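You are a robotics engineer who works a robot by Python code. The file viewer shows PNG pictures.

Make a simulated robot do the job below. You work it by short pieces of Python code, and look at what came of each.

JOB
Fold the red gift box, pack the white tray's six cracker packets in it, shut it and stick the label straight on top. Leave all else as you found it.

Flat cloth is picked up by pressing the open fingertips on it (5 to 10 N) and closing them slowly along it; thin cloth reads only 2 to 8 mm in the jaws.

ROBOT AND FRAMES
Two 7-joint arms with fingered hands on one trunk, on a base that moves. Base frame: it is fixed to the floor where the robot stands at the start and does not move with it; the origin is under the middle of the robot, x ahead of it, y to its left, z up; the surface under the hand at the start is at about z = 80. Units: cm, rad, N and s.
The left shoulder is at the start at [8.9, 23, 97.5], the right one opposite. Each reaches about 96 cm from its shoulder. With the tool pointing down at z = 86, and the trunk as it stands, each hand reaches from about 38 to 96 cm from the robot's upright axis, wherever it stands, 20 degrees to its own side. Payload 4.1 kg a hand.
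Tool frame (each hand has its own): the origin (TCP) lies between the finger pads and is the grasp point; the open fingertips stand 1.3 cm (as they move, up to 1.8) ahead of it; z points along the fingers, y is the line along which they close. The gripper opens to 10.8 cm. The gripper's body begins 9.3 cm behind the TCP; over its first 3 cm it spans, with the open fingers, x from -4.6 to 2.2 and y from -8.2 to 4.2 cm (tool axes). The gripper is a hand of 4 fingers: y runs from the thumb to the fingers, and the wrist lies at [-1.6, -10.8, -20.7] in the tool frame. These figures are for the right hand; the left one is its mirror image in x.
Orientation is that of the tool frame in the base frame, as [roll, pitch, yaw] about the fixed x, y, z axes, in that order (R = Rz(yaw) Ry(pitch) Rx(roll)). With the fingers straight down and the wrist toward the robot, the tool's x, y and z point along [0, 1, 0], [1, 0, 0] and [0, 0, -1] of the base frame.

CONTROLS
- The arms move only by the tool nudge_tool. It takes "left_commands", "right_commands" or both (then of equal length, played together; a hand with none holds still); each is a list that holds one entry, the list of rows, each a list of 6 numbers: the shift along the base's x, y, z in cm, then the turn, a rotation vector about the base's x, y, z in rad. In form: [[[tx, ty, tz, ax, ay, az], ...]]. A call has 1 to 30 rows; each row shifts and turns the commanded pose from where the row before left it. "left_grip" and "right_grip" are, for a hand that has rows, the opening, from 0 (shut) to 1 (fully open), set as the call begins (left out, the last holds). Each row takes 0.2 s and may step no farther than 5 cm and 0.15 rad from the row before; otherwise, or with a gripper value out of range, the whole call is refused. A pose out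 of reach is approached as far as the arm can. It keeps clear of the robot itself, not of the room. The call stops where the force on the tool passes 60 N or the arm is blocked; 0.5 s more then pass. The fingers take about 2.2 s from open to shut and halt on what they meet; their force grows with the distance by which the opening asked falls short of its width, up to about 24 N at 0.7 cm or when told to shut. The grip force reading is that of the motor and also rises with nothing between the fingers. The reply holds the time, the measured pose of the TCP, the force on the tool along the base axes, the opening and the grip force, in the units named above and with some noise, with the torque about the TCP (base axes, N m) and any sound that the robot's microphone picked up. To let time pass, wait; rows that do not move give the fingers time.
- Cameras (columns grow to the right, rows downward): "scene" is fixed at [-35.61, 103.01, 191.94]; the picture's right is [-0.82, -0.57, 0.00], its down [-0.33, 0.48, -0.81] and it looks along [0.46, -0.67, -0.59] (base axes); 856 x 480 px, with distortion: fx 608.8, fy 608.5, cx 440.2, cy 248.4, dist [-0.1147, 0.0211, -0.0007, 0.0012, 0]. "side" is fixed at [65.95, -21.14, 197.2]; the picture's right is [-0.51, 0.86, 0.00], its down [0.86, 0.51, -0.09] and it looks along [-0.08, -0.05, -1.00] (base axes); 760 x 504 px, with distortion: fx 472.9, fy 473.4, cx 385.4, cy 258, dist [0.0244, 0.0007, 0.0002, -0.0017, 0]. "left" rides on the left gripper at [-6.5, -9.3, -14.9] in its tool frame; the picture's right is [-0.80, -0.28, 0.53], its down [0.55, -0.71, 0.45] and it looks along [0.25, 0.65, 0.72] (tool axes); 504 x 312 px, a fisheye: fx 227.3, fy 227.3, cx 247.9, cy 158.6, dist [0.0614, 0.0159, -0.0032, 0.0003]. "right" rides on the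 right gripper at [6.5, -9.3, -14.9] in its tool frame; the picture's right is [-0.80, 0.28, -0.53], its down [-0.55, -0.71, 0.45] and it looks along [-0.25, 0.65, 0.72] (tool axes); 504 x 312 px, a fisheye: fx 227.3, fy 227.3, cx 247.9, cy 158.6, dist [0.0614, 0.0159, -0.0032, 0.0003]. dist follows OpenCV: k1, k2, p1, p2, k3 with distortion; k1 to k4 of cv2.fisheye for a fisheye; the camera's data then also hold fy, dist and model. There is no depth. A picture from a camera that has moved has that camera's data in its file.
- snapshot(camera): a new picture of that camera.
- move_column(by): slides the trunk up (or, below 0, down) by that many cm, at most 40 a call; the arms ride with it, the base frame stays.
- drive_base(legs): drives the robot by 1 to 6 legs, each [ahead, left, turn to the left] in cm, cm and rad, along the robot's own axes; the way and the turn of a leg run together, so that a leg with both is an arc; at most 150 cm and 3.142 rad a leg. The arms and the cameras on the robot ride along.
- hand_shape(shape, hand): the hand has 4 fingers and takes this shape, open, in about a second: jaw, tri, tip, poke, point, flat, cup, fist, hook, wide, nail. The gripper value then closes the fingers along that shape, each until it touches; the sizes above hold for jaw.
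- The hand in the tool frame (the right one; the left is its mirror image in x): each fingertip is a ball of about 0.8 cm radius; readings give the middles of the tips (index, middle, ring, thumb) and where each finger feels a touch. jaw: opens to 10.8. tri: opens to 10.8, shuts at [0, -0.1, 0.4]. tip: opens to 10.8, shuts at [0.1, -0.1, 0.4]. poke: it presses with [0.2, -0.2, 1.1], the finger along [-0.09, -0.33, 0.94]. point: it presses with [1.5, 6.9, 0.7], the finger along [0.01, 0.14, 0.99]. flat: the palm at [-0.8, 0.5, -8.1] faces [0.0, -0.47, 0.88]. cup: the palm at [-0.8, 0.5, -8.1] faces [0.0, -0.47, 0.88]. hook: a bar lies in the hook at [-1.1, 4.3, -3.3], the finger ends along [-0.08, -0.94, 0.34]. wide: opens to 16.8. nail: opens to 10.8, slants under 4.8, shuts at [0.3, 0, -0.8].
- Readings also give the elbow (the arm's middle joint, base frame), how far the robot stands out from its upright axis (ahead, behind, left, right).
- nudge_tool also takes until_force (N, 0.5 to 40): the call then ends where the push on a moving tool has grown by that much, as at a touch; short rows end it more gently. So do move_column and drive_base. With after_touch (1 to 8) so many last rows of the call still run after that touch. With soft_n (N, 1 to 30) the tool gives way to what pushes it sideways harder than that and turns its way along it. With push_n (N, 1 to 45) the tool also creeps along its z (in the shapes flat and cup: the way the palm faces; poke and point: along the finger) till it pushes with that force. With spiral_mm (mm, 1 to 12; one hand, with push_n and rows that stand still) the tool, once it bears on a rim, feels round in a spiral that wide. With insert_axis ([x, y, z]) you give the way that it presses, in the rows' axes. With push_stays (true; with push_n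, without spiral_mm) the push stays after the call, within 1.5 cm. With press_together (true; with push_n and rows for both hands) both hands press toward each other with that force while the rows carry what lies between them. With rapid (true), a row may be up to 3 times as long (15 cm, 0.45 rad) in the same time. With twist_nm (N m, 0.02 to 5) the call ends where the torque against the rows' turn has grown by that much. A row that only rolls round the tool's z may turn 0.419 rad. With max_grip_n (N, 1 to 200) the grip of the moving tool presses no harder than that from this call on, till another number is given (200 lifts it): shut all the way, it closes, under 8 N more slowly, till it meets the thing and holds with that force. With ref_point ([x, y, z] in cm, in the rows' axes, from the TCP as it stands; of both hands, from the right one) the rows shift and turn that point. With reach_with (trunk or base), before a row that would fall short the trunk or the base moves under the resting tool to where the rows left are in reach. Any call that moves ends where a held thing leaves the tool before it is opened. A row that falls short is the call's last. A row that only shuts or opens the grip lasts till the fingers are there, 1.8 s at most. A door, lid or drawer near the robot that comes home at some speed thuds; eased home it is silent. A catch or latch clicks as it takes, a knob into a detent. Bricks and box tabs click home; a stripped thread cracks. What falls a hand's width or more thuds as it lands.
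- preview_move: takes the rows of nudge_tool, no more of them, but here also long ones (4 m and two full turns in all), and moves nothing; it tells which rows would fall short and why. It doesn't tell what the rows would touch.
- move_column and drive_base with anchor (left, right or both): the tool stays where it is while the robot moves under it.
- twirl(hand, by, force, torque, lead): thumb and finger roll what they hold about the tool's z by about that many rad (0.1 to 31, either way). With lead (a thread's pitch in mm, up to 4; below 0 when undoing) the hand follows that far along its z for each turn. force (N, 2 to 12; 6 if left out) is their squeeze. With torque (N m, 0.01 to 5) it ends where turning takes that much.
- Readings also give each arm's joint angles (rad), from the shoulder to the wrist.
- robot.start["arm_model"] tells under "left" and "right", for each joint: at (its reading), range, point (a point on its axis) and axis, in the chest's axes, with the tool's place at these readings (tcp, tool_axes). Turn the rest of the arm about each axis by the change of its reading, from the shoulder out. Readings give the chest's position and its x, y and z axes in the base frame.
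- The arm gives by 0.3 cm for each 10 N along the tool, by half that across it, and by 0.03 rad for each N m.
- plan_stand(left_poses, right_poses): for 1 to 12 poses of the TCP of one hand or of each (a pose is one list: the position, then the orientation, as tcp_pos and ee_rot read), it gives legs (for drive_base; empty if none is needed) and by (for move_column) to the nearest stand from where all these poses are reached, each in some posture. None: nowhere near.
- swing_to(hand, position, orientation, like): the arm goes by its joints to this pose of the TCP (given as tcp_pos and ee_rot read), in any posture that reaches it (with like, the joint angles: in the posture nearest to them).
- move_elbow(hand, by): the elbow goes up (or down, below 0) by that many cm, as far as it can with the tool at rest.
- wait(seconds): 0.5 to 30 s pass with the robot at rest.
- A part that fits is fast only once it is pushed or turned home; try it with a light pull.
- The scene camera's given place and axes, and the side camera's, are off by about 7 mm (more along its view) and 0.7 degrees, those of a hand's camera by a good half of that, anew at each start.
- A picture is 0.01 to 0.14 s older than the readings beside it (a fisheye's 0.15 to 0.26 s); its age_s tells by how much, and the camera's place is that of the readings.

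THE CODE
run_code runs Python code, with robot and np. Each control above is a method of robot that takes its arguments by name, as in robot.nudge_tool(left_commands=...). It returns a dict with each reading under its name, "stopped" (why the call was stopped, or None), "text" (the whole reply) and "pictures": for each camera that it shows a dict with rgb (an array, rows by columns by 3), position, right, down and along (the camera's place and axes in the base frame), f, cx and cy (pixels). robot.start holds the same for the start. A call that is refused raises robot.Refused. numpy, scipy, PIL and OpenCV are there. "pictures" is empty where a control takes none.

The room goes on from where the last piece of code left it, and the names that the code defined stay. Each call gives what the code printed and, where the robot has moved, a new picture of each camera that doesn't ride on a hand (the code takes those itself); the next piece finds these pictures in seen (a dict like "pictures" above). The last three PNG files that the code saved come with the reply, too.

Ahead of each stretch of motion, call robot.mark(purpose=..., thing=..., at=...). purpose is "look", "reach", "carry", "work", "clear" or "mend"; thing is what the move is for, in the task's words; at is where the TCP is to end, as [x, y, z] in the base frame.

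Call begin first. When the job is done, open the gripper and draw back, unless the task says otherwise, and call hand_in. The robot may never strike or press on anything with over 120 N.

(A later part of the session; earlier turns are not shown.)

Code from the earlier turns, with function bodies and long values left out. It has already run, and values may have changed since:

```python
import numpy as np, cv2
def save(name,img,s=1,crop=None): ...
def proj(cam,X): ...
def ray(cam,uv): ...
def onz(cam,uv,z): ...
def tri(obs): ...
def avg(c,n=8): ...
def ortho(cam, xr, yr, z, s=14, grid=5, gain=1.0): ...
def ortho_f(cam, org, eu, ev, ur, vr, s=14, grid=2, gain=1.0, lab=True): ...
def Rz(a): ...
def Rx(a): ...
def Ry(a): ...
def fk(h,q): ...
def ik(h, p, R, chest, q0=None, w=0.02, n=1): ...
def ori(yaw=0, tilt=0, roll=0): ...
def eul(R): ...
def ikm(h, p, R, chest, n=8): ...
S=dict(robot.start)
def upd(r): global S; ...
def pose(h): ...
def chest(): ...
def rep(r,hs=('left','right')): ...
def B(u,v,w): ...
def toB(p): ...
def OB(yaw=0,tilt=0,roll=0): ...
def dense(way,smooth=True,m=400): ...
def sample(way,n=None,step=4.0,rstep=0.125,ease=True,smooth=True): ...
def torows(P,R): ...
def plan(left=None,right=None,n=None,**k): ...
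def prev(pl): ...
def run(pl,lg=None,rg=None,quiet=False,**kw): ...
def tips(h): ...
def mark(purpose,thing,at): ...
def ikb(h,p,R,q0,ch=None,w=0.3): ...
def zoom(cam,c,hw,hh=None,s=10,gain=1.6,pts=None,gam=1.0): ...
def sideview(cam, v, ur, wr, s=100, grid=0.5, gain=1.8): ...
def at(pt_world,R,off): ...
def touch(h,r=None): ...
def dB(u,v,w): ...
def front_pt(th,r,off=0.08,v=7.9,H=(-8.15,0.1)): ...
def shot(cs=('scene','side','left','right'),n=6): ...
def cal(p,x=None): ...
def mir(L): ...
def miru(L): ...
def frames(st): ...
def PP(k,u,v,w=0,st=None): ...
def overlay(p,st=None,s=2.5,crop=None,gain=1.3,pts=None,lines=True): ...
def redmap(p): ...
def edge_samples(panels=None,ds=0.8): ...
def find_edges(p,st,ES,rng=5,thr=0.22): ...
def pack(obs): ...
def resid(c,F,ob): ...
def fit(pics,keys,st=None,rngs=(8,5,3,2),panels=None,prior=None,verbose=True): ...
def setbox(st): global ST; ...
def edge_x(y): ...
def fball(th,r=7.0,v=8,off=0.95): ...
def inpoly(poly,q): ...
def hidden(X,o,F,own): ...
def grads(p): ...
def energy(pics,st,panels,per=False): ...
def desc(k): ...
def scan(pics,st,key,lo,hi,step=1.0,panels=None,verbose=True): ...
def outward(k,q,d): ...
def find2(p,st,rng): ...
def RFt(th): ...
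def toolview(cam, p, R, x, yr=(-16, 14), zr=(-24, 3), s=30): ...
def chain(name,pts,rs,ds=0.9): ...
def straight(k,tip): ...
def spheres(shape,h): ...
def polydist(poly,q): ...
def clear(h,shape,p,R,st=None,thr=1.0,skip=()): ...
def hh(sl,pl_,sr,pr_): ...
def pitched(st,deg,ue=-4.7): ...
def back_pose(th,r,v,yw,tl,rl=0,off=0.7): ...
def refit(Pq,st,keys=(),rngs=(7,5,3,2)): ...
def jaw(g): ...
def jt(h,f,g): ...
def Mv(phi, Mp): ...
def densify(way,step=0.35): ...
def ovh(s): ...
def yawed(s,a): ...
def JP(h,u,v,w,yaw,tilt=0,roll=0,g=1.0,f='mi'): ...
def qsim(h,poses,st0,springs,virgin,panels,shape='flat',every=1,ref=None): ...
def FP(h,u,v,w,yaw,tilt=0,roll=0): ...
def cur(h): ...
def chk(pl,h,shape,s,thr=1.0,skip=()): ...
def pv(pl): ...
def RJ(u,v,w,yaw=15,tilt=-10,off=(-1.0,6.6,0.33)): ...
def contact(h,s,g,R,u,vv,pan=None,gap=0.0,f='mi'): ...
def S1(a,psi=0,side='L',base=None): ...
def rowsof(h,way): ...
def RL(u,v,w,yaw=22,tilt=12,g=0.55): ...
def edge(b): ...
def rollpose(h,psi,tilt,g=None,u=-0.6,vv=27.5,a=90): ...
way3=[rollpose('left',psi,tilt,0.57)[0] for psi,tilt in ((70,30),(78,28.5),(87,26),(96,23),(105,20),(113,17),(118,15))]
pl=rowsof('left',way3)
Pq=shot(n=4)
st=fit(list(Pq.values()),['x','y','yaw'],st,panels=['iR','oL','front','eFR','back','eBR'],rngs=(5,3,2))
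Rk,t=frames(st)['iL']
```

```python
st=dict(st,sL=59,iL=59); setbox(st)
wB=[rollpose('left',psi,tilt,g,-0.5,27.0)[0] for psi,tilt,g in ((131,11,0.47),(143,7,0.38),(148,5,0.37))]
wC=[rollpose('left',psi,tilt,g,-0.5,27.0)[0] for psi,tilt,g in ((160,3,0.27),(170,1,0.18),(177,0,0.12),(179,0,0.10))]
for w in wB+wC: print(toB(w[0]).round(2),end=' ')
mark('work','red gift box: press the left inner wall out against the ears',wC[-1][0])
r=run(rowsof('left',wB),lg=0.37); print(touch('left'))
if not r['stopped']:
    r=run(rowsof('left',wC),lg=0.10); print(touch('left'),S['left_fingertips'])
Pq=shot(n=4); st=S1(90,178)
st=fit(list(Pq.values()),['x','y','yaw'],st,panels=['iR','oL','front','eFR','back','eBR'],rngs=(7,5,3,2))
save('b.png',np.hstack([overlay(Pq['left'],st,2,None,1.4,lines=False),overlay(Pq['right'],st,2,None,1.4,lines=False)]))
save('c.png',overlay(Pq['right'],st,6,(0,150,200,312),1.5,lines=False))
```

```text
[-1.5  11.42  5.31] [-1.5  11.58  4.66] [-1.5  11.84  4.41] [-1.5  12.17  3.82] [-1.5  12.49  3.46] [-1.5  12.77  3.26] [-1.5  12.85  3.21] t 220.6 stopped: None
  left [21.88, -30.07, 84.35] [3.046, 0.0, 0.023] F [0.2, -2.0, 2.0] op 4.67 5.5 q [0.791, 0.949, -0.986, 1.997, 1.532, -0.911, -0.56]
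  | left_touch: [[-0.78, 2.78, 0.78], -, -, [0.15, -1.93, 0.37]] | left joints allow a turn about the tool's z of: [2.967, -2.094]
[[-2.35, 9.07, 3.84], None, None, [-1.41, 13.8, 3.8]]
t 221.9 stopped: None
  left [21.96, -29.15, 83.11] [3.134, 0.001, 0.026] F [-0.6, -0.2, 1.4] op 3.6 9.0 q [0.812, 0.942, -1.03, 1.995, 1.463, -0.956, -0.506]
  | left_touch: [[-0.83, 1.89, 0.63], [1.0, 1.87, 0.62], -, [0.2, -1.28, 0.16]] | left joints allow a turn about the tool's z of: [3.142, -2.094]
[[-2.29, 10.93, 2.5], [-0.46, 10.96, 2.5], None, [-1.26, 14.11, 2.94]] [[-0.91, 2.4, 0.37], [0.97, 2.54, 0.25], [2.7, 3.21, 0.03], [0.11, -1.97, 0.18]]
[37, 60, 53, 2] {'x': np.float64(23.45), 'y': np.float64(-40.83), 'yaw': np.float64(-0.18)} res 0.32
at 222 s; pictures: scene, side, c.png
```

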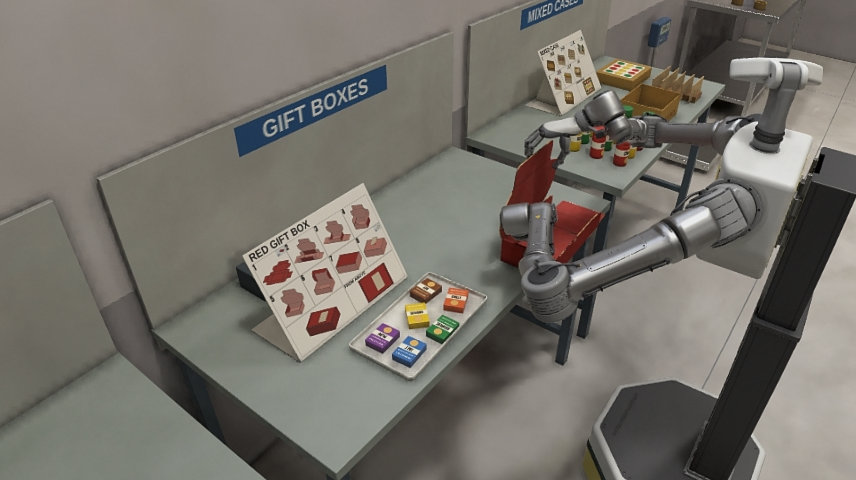

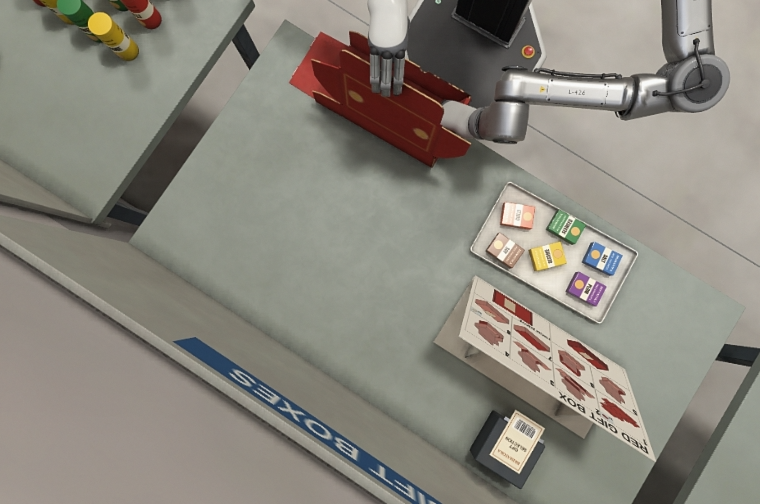

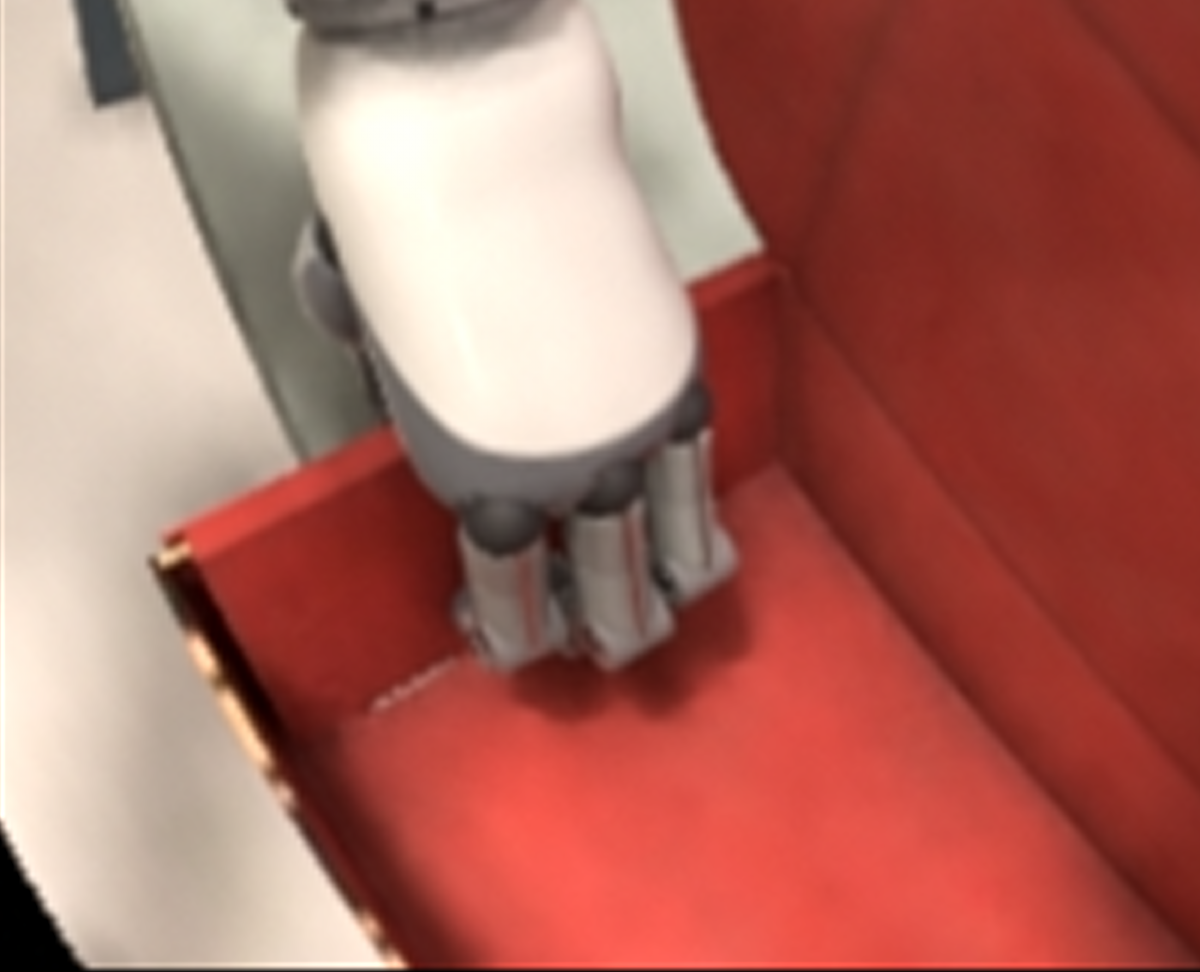

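View /workdir/runs/start0/b.png

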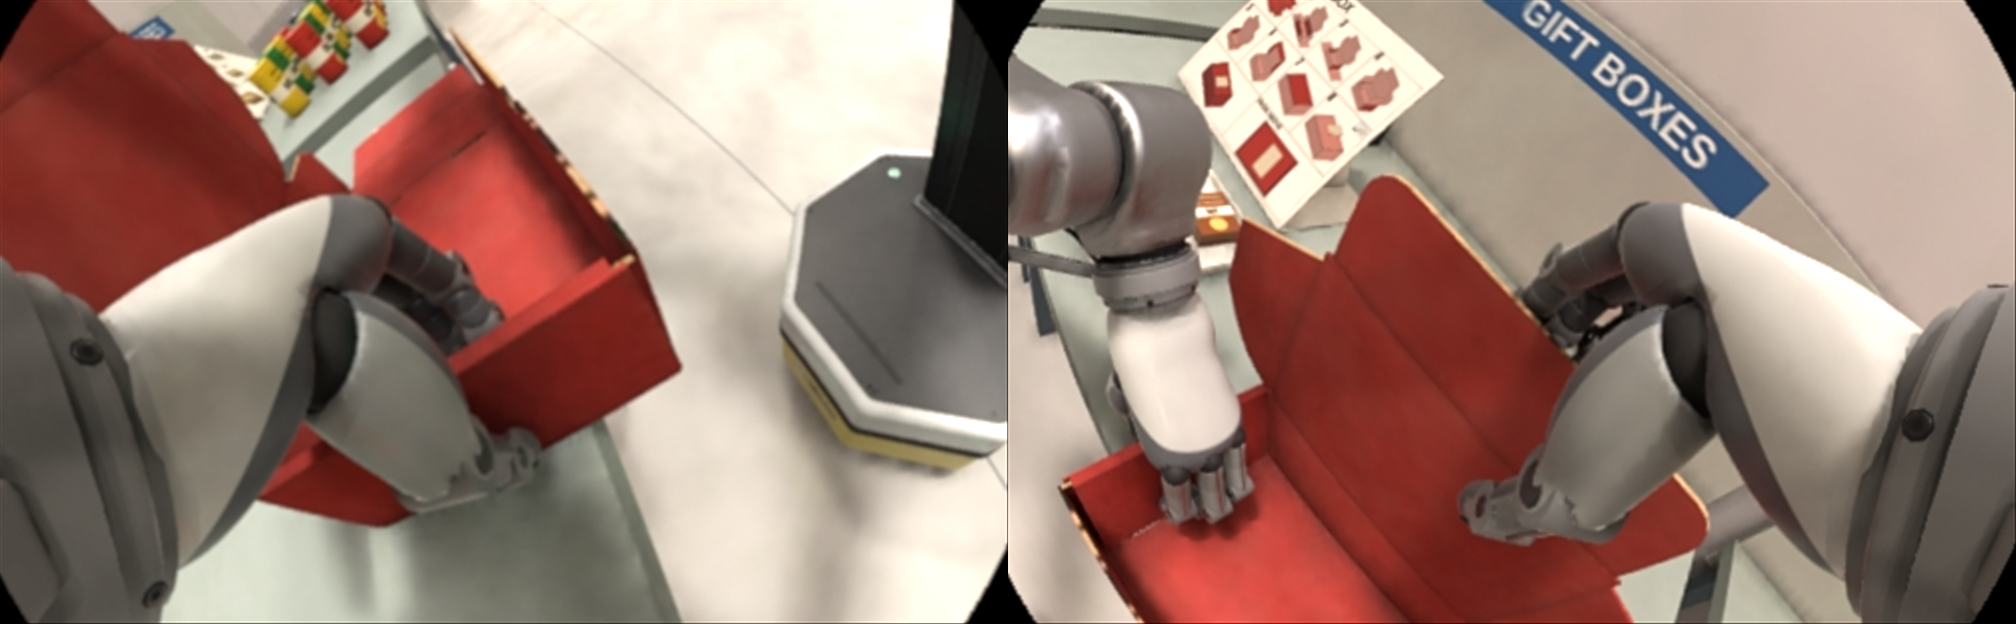

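```python
mark('work','red gift box: press the left tabs into their slots',pose('left')[0])
r=upd(robot.nudge_tool(left_commands=[[[0]*6]*5],left_grip=0.0)); rep(r,['left']); print(touch('left'),S['left_fingertips'])
print([k for k in r.keys() if 'sound' in k or 'mic' in k or 'heard' in k])
Pq=shot(['left','right'],4)
save('c.png',overlay(Pq['right'],st,6,(0,150,200,312),1.5,lines=False))
```

```text
t 223.7 stopped: None
  left [21.98, -29.15, 83.14] [3.133, -0.001, 0.026] F [0.2, 0.4, 2.0] op 2.41 23.3 q [0.81, 0.944, -1.028, 1.995, 1.463, -0.955, -0.506]
  | left_mean force: [0.02, 0.68, 0.77] | left_touch: [[-0.89, 1.5, 0.45], [0.93, 1.5, 0.48], [2.79, 1.43, 0.13], [0.01, -1.02, 0.23]] | right_mean force: [0.28, -0.1, -0.02] | left joints allow a turn about the tool's z of: [3.142, -2.094]
[[-2.33, 11.33, 2.7], [-0.51, 11.33, 2.67], [1.35, 11.4, 3.03], [-1.43, 13.85, 2.9]] [[-0.82, 1.95, 0.39], [1.05, 1.96, 0.42], [2.79, 2.01, 0.0], [0.03, -1.6, 0.18]]
[]
at 224 s; pictures: scene, side, c.png
```

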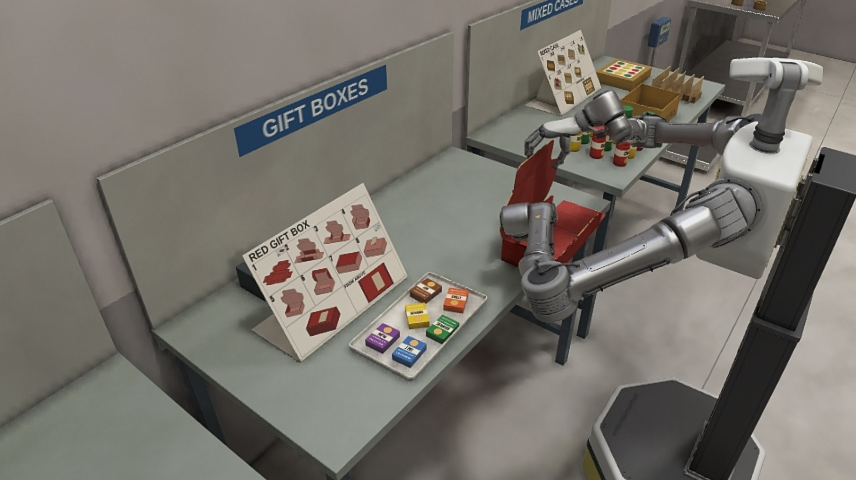

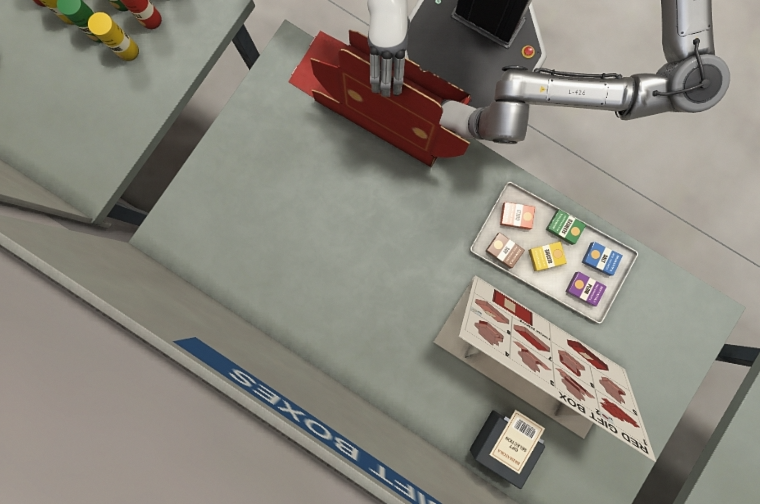

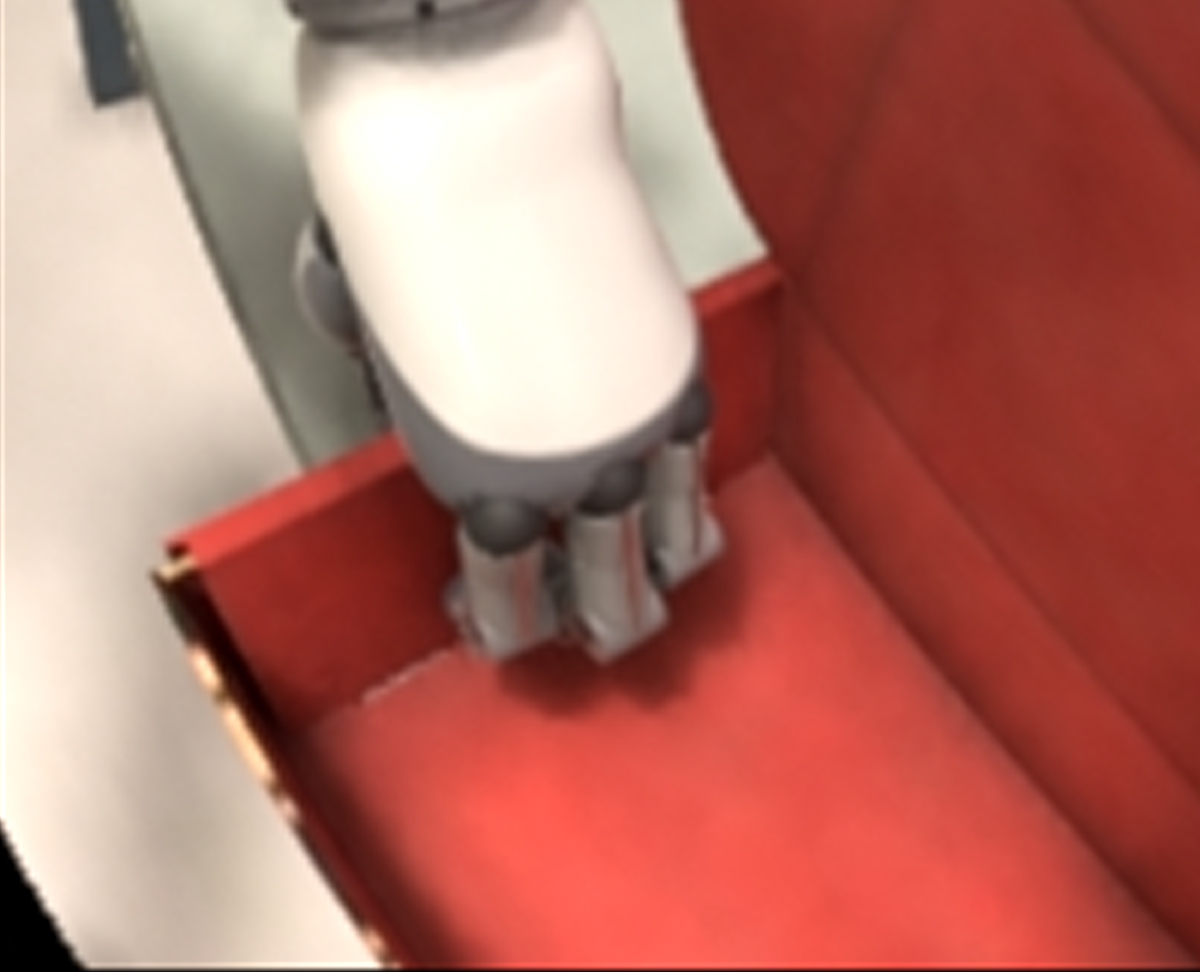

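```python
Pq=shot(n=8)
st=fit(list(Pq.values()),['x','y','yaw'],st,panels=['iR','oL','front','eFR','back','eBR'],rngs=(5,3,2)); setbox(st)
print(touch('left'),ovh(st))
st=S1(90,164)
save('c.png',np.hstack([overlay(Pq['right'],st,5,(10,170,170,312),1.6,lines=False),overlay(Pq['right'],st,5,(10,170,170,312),1.6)]))
save('b.png',np.hstack([overlay(Pq['left'],st,5,(200,60,360,270),1.8,lines=False),overlay(Pq['left'],st,5,(200,60,360,270),1.8)]))
save('a.png',overlay(Pq['scene'],st,9,(490,190,620,290),1.5,lines=False))
```

```text
[40, 61, 44, 4] {'x': np.float64(23.41), 'y': np.float64(-41.93), 'yaw': np.float64(0.53)} res 0.41
[[-2.18, 11.27, 2.7], [-0.36, 11.3, 2.67], [1.5, 11.41, 3.03], [-1.32, 13.81, 2.9]] [3.88, 4.48, 3.78, 2.76, 1.78]
at 225 s; pictures: c.png, b.png, a.png
```

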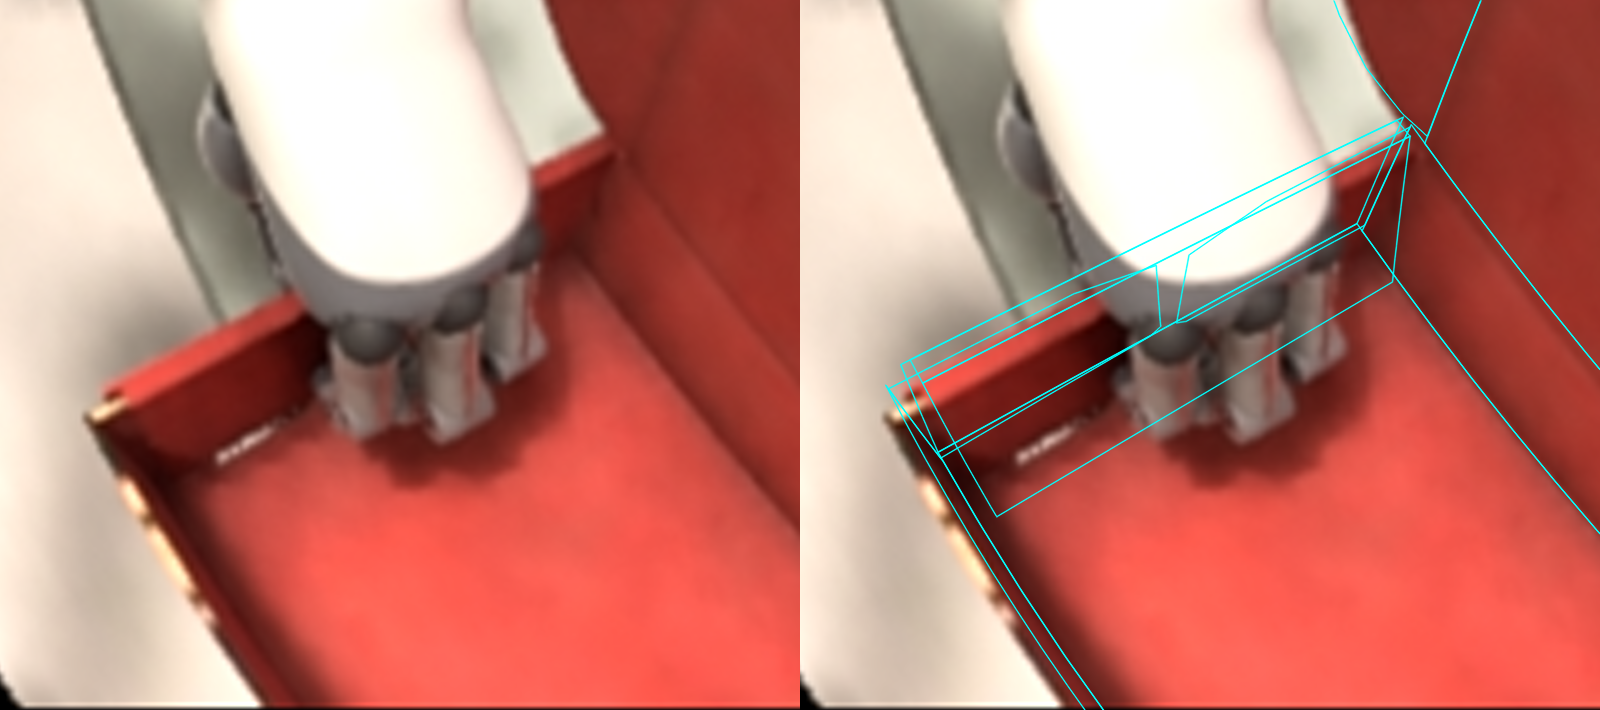

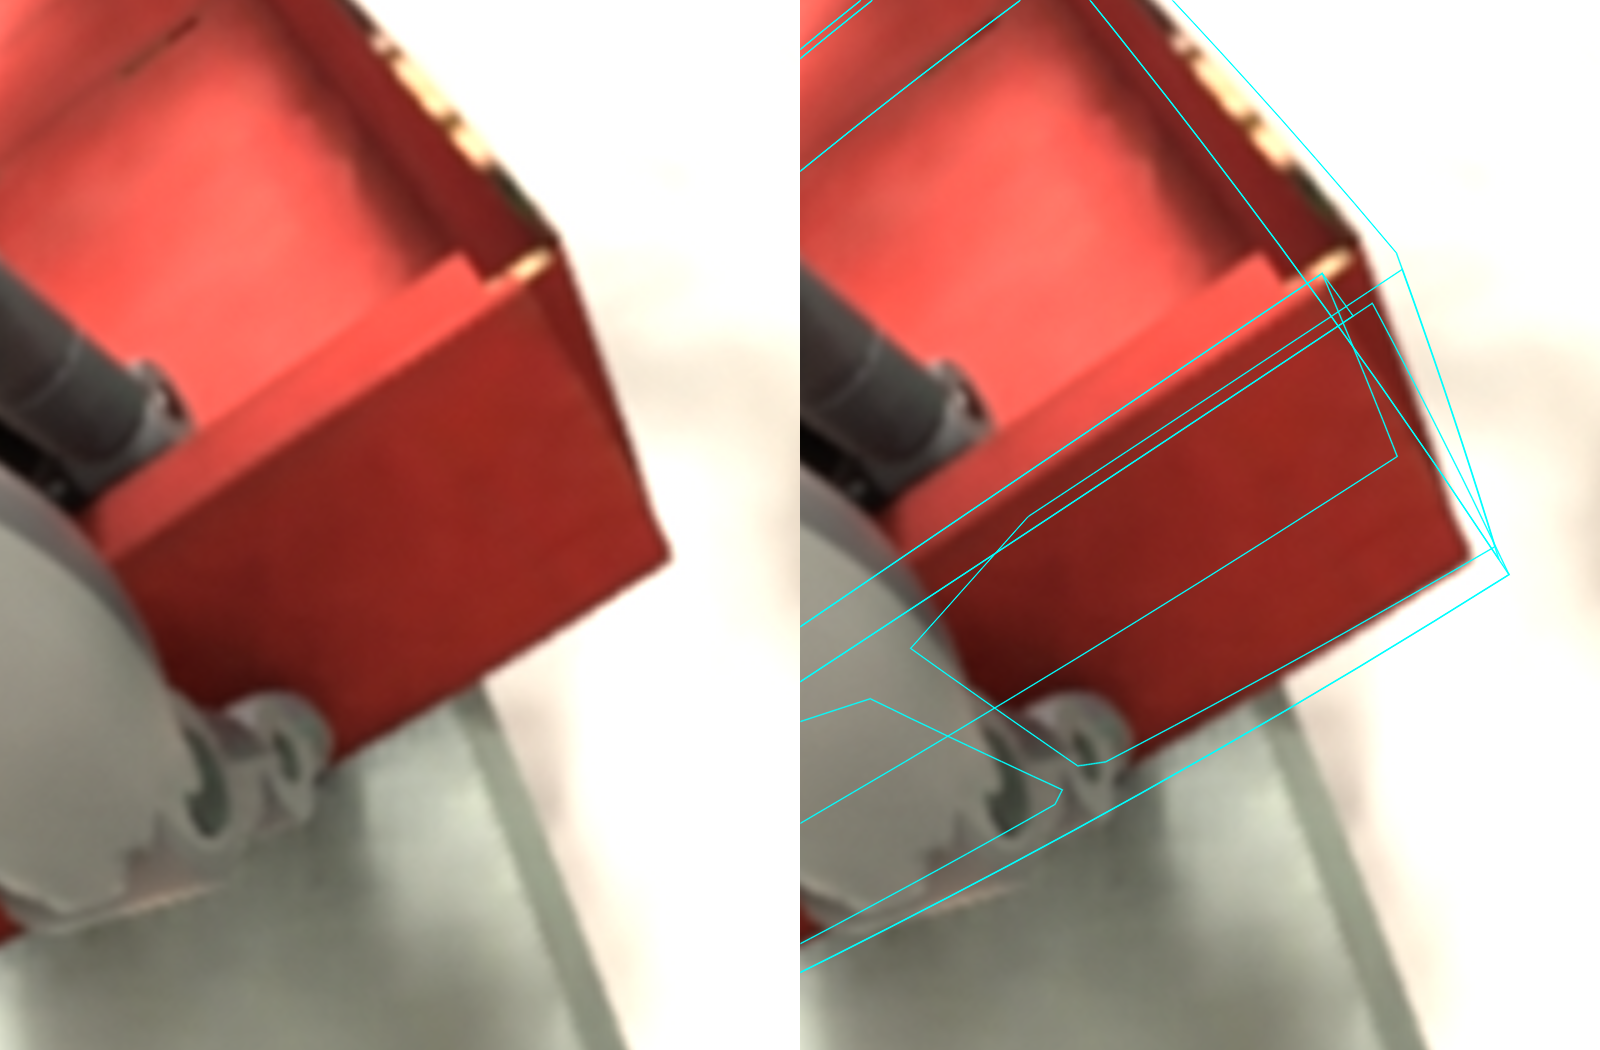

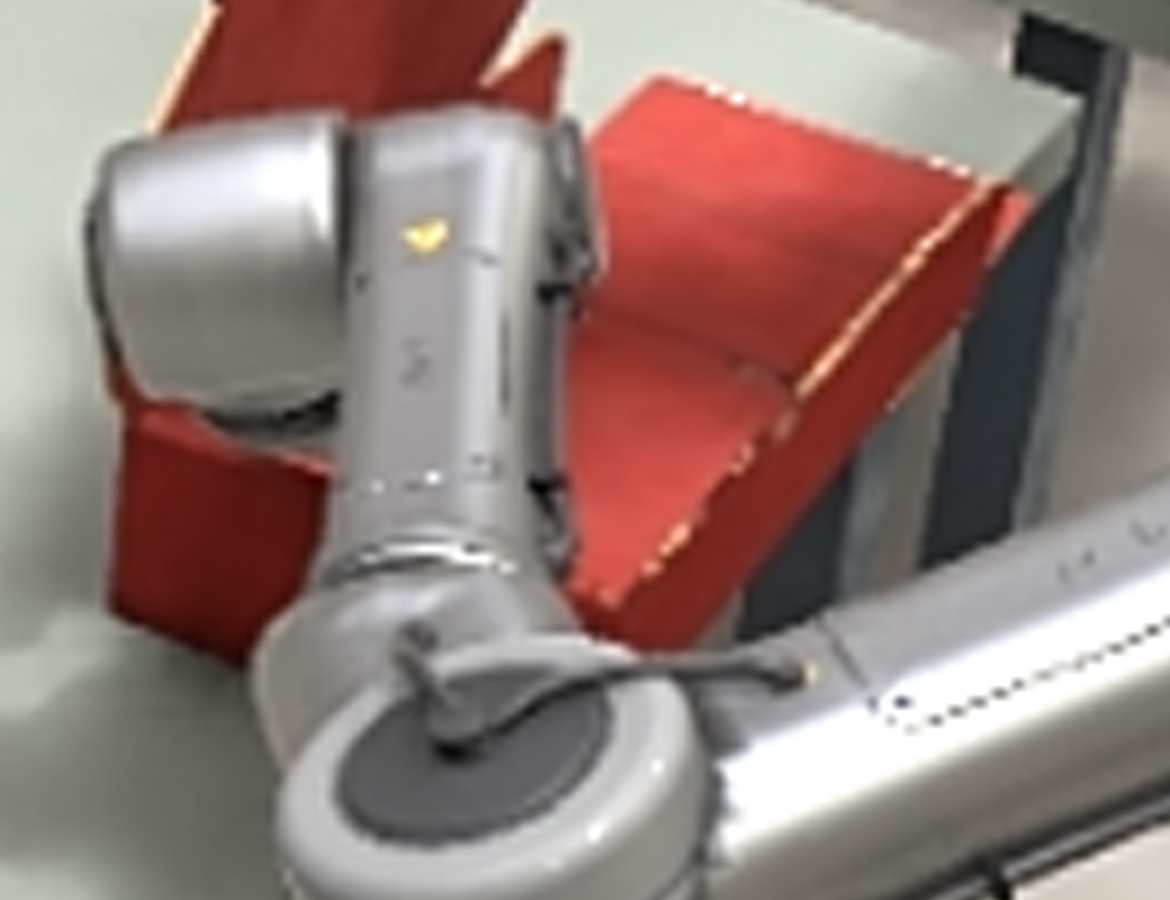

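View /workdir/runs/start0/c.png

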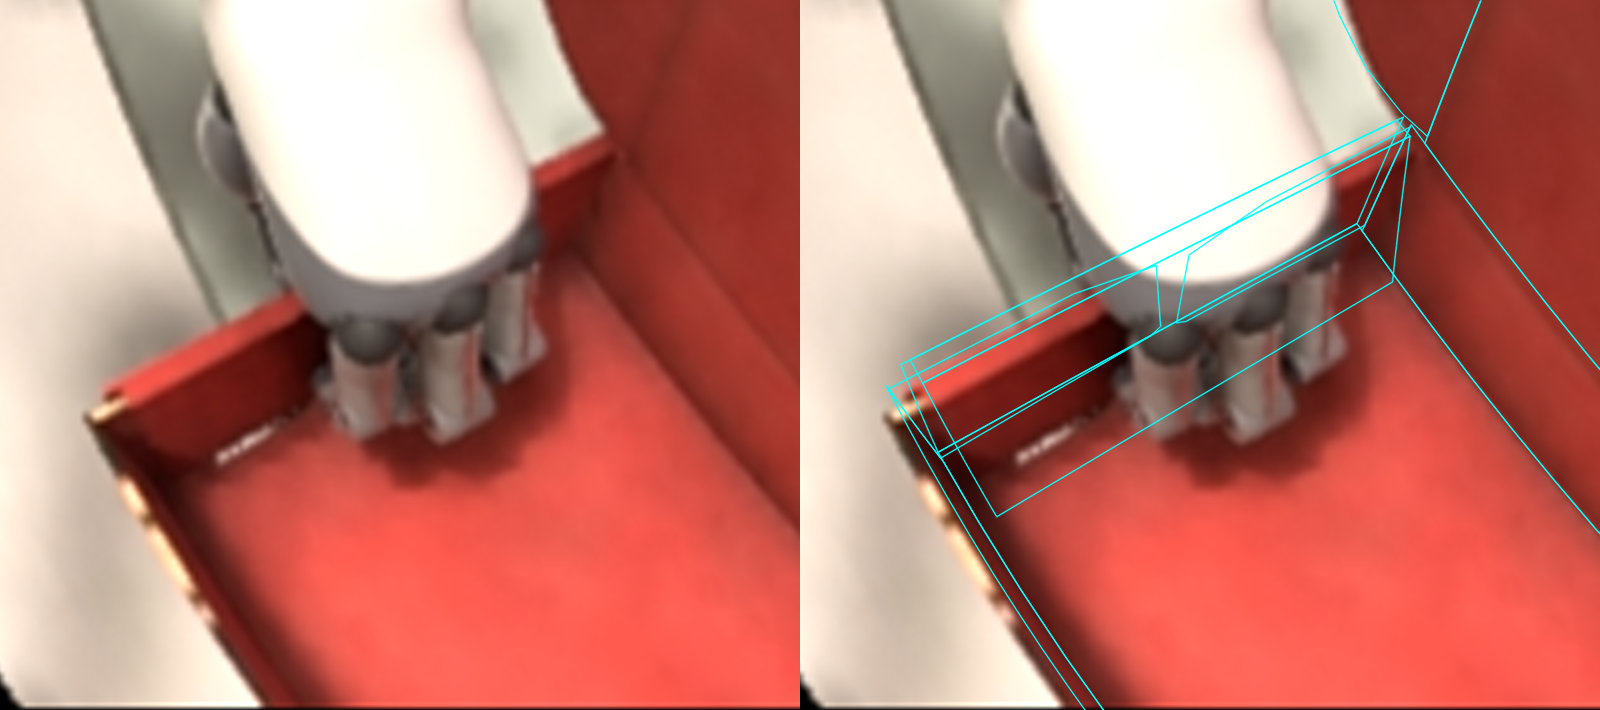

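View /workdir/runs/start0/b.png

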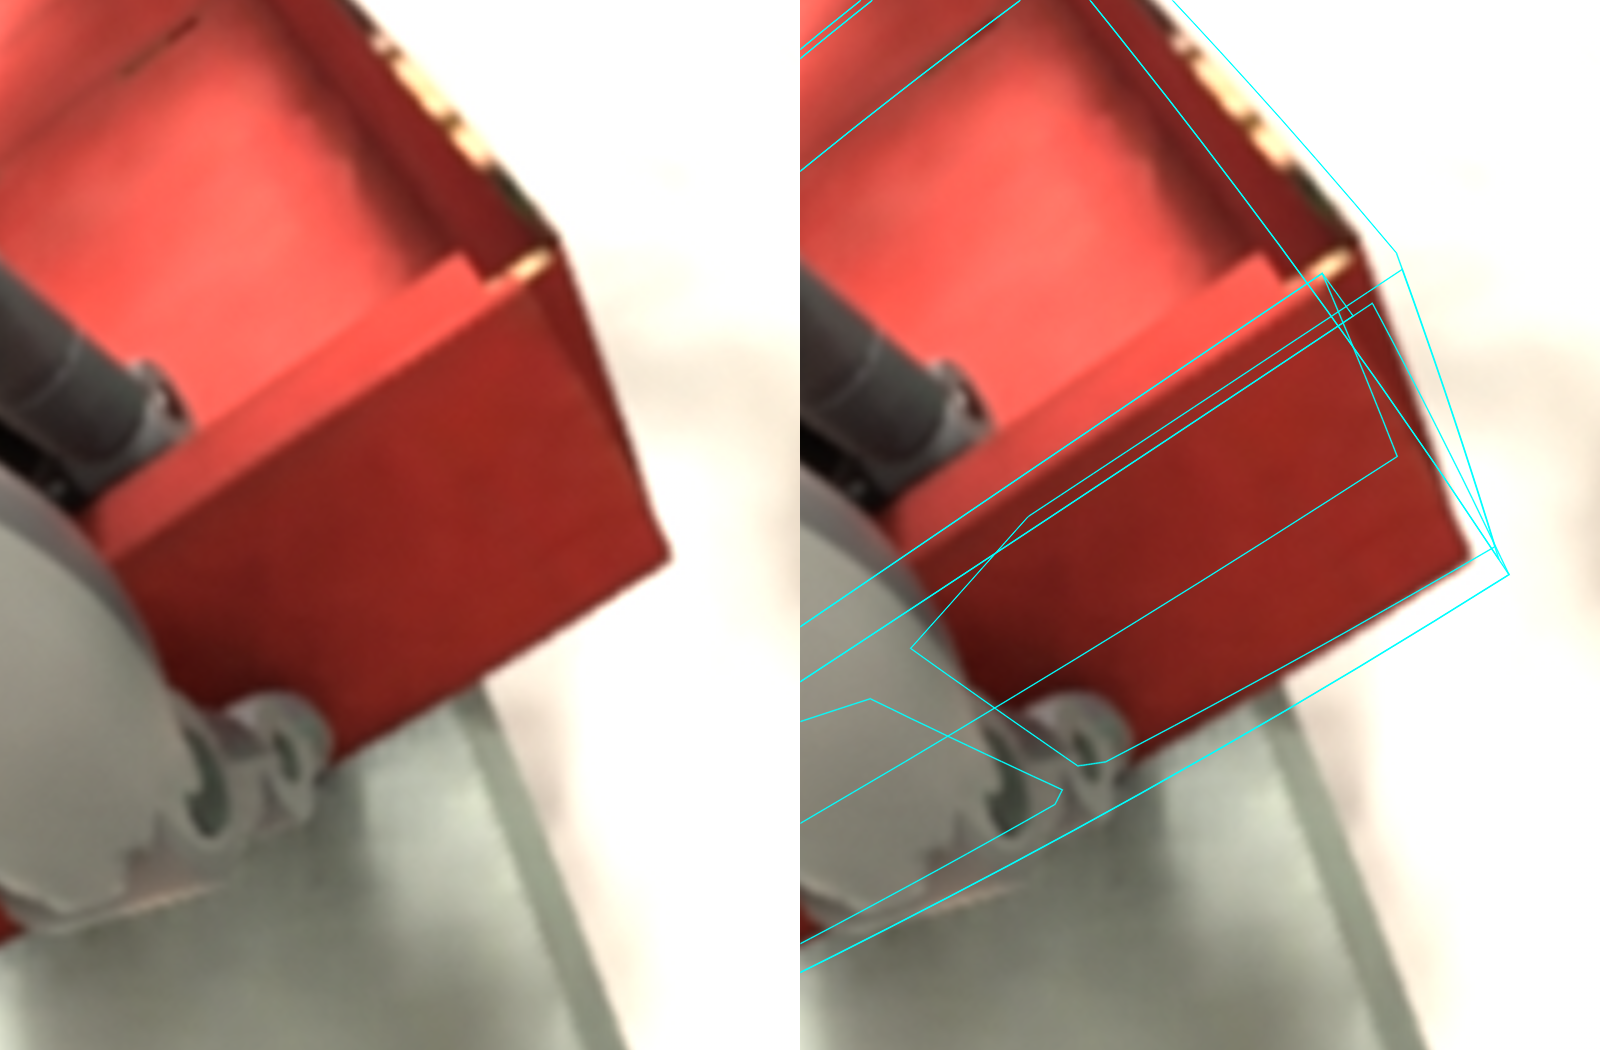

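```python
sA=dict(st,y=-40.9,x=23.45,yaw=-0.1)
for k,lo,hi in (('y',-43.5,-39.5),):
    for pn in (['lid','tuck','dR','dL'],['iR'],['front','eFR'],['oL']):
        print(pn,end=' '); scan(list(Pq.values()),sA,k,lo,hi,0.1,panels=pn)
save('a.png',np.hstack([overlay(Pq['side'],sA,4,(280,10,480,180)),overlay(Pq['scene'],sA,4,(460,130,660,300))]))
save('b.png',np.hstack([overlay(Pq['left'],sA,2,None,1.2),overlay(Pq['right'],sA,2,None,1.2)]))
```

```text
['lid', 'tuck', 'dR', 'dL'] y best -42.3 per cam {'scene': np.float64(-42.0), 'side': np.float64(-42.1), 'left': np.float64(-40.2), 'right': np.float64(-42.4)}
['iR'] y best -42.1 per cam {'scene': np.float64(-42.4), 'side': np.float64(-42.0), 'left': np.float64(-42.5), 'right': np.float64(-43.5)}
['front', 'eFR'] y best -42.2 per cam {'scene': np.float64(-41.5), 'side': np.float64(-42.2), 'left': np.float64(-43.1), 'right': np.float64(-41.9)}
['oL'] y best -42.5 per cam {'scene': np.float64(-42.8), 'side': np.float64(-42.3), 'left': np.float64(-42.6), 'right': np.float64(-43.3)}
at 225 s; pictures: a.png
```

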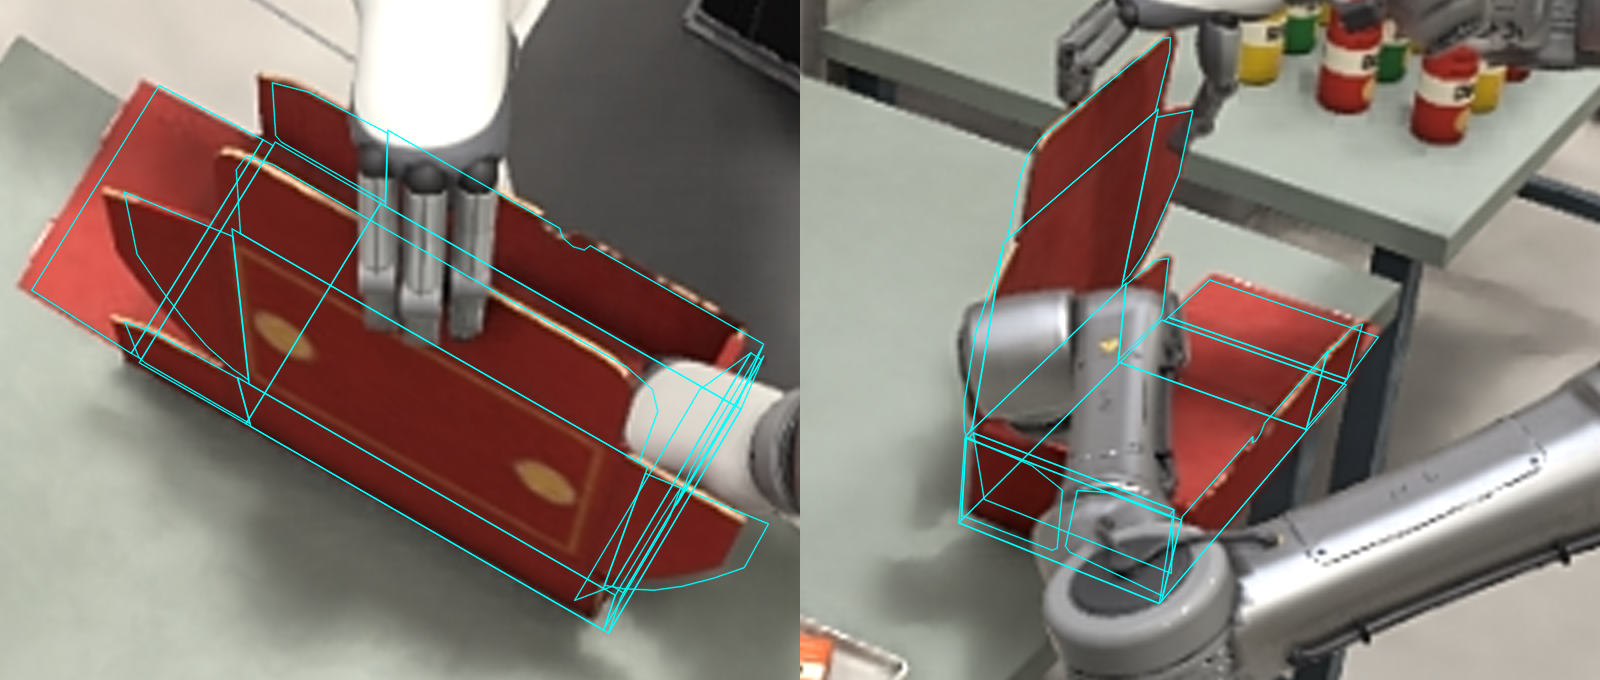

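```python
r=upd(robot.wait(seconds=0.5)); print(r['text'])
```

```text
time: 225.5
left_tcp_pos: [21.94, -29.11, 83.09]
left_ee_rot: [3.134, -0.001, 0.026]
left_ft_force: [-0.5, -0.4, 0.7]
left_mean force: [-0.1, -0.47, 0.39]
left_wrist_torque: [-0.04, -0.04, 0.03]
left_opening: 1.18
left_finger_force: 23.6
left_shape: jaw
left_fingertips: [[-0.9, 1.2, 0.38], [1.01, 1.29, 0.34], [2.78, 1.34, -0.03], [-0.13, -0.86, 0.11]]
left_touch: [[-0.92, 0.83, 0.39], [1.05, 0.76, 0.25], [2.76, 0.8, -0.16], [-0.1, -0.14, 0.13]]
left_joint angles: [0.81, 0.944, -1.028, 1.997, 1.461, -0.955, -0.506]
left_elbow: [0.56, 8.02, 108.2]
right_tcp_pos: [28.03, -42.06, 108.63]
right_ee_rot: [2.89, -0.005, 2.018]
right_ft_force: [-0.6, 1.7, 0.1]
right_mean force: [0.29, 0.07, 0.02]
right_wrist_torque: [-0.03, -0.02, -0.02]
right_opening: 5.94
right_finger_force: 0.1
right_shape: jaw
right_fingertips: [[0.84, 3.75, 0.41], [-1.01, 3.75, 0.37], [-2.73, 3.8, 0.02], [-0.4, -3.81, 0.28]]
right_joint angles: [1.049, 0.606, -0.853, 2.231, 0.579, -1.571, 1.038]
right_elbow: [9.51, -79.73, 108.88]
trunk travel left (down, up): [-72.0, 22.0]
robot x, y, heading: [-32.67, -42.1, -0.009]
stands out: [67.3, 28.9, 57.2, 44.8]
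chest position: [-32.14, -41.7, 121.23]
chest axes: [[1.0, -0.0054, -0.0042], [0.0054, 1.0, -0.0006], [0.0042, 0.0006, 1.0]]
at 225 s; pictures: scene, side
```

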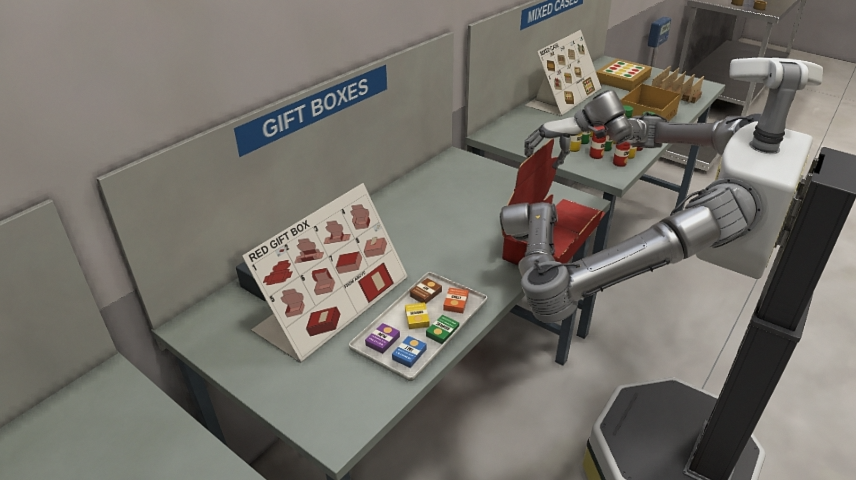

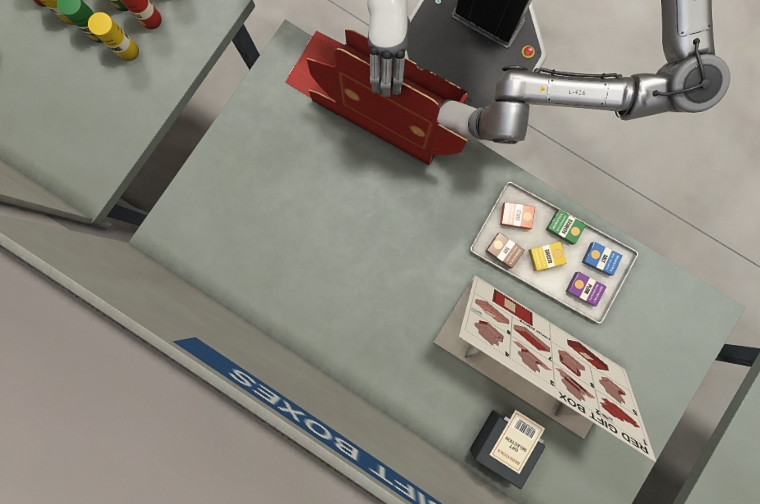

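```python
p,R=cur('left')
mark('work','red gift box: press the left tabs down into their slots',p+[0,0,-0.5])
r=run(rowsof('left',[(p+[0,0,-z],R) for z in (0.2,0.4,0.55,0.55,0.55)])); print(S['left_fingertips'],touch('left'))
Pq=shot(['left','right'],6)
save('c.png',overlay(Pq['right'],st,6,(0,150,200,312),1.5,lines=False))
```

```text
t 227.0 stopped: None
  left [22.01, -29.05, 82.92] [3.131, -0.002, 0.025] F [-1.9, 1.4, 8.5] op 1.19 23.4 q [0.808, 0.941, -1.03, 1.99, 1.461, -0.953, -0.511]
  | left_mean force: [-1.88, 1.47, 9.09] | left_touch: [[-0.92, 0.72, 0.24], [1.12, 0.68, 0.29], [2.78, 0.66, -0.1], [-0.1, -0.19, 0.16]] | right_mean force: [0.74, -0.2, -0.36] | right_touch: [[1.1, 3.12, 0.29], -, -, -] | left joints allow a turn about the tool's z of: [3.142, -2.443]
[[-0.89, 1.25, 0.27], [1.01, 1.29, 0.34], [2.78, 1.34, -0.03], [-0.13, -0.86, 0.11]] [[-2.19, 12.16, 2.69], [-0.15, 12.23, 2.64], [1.51, 12.28, 3.03], [-1.38, 13.08, 2.76]]
at 227 s; pictures: scene, side, c.png
```

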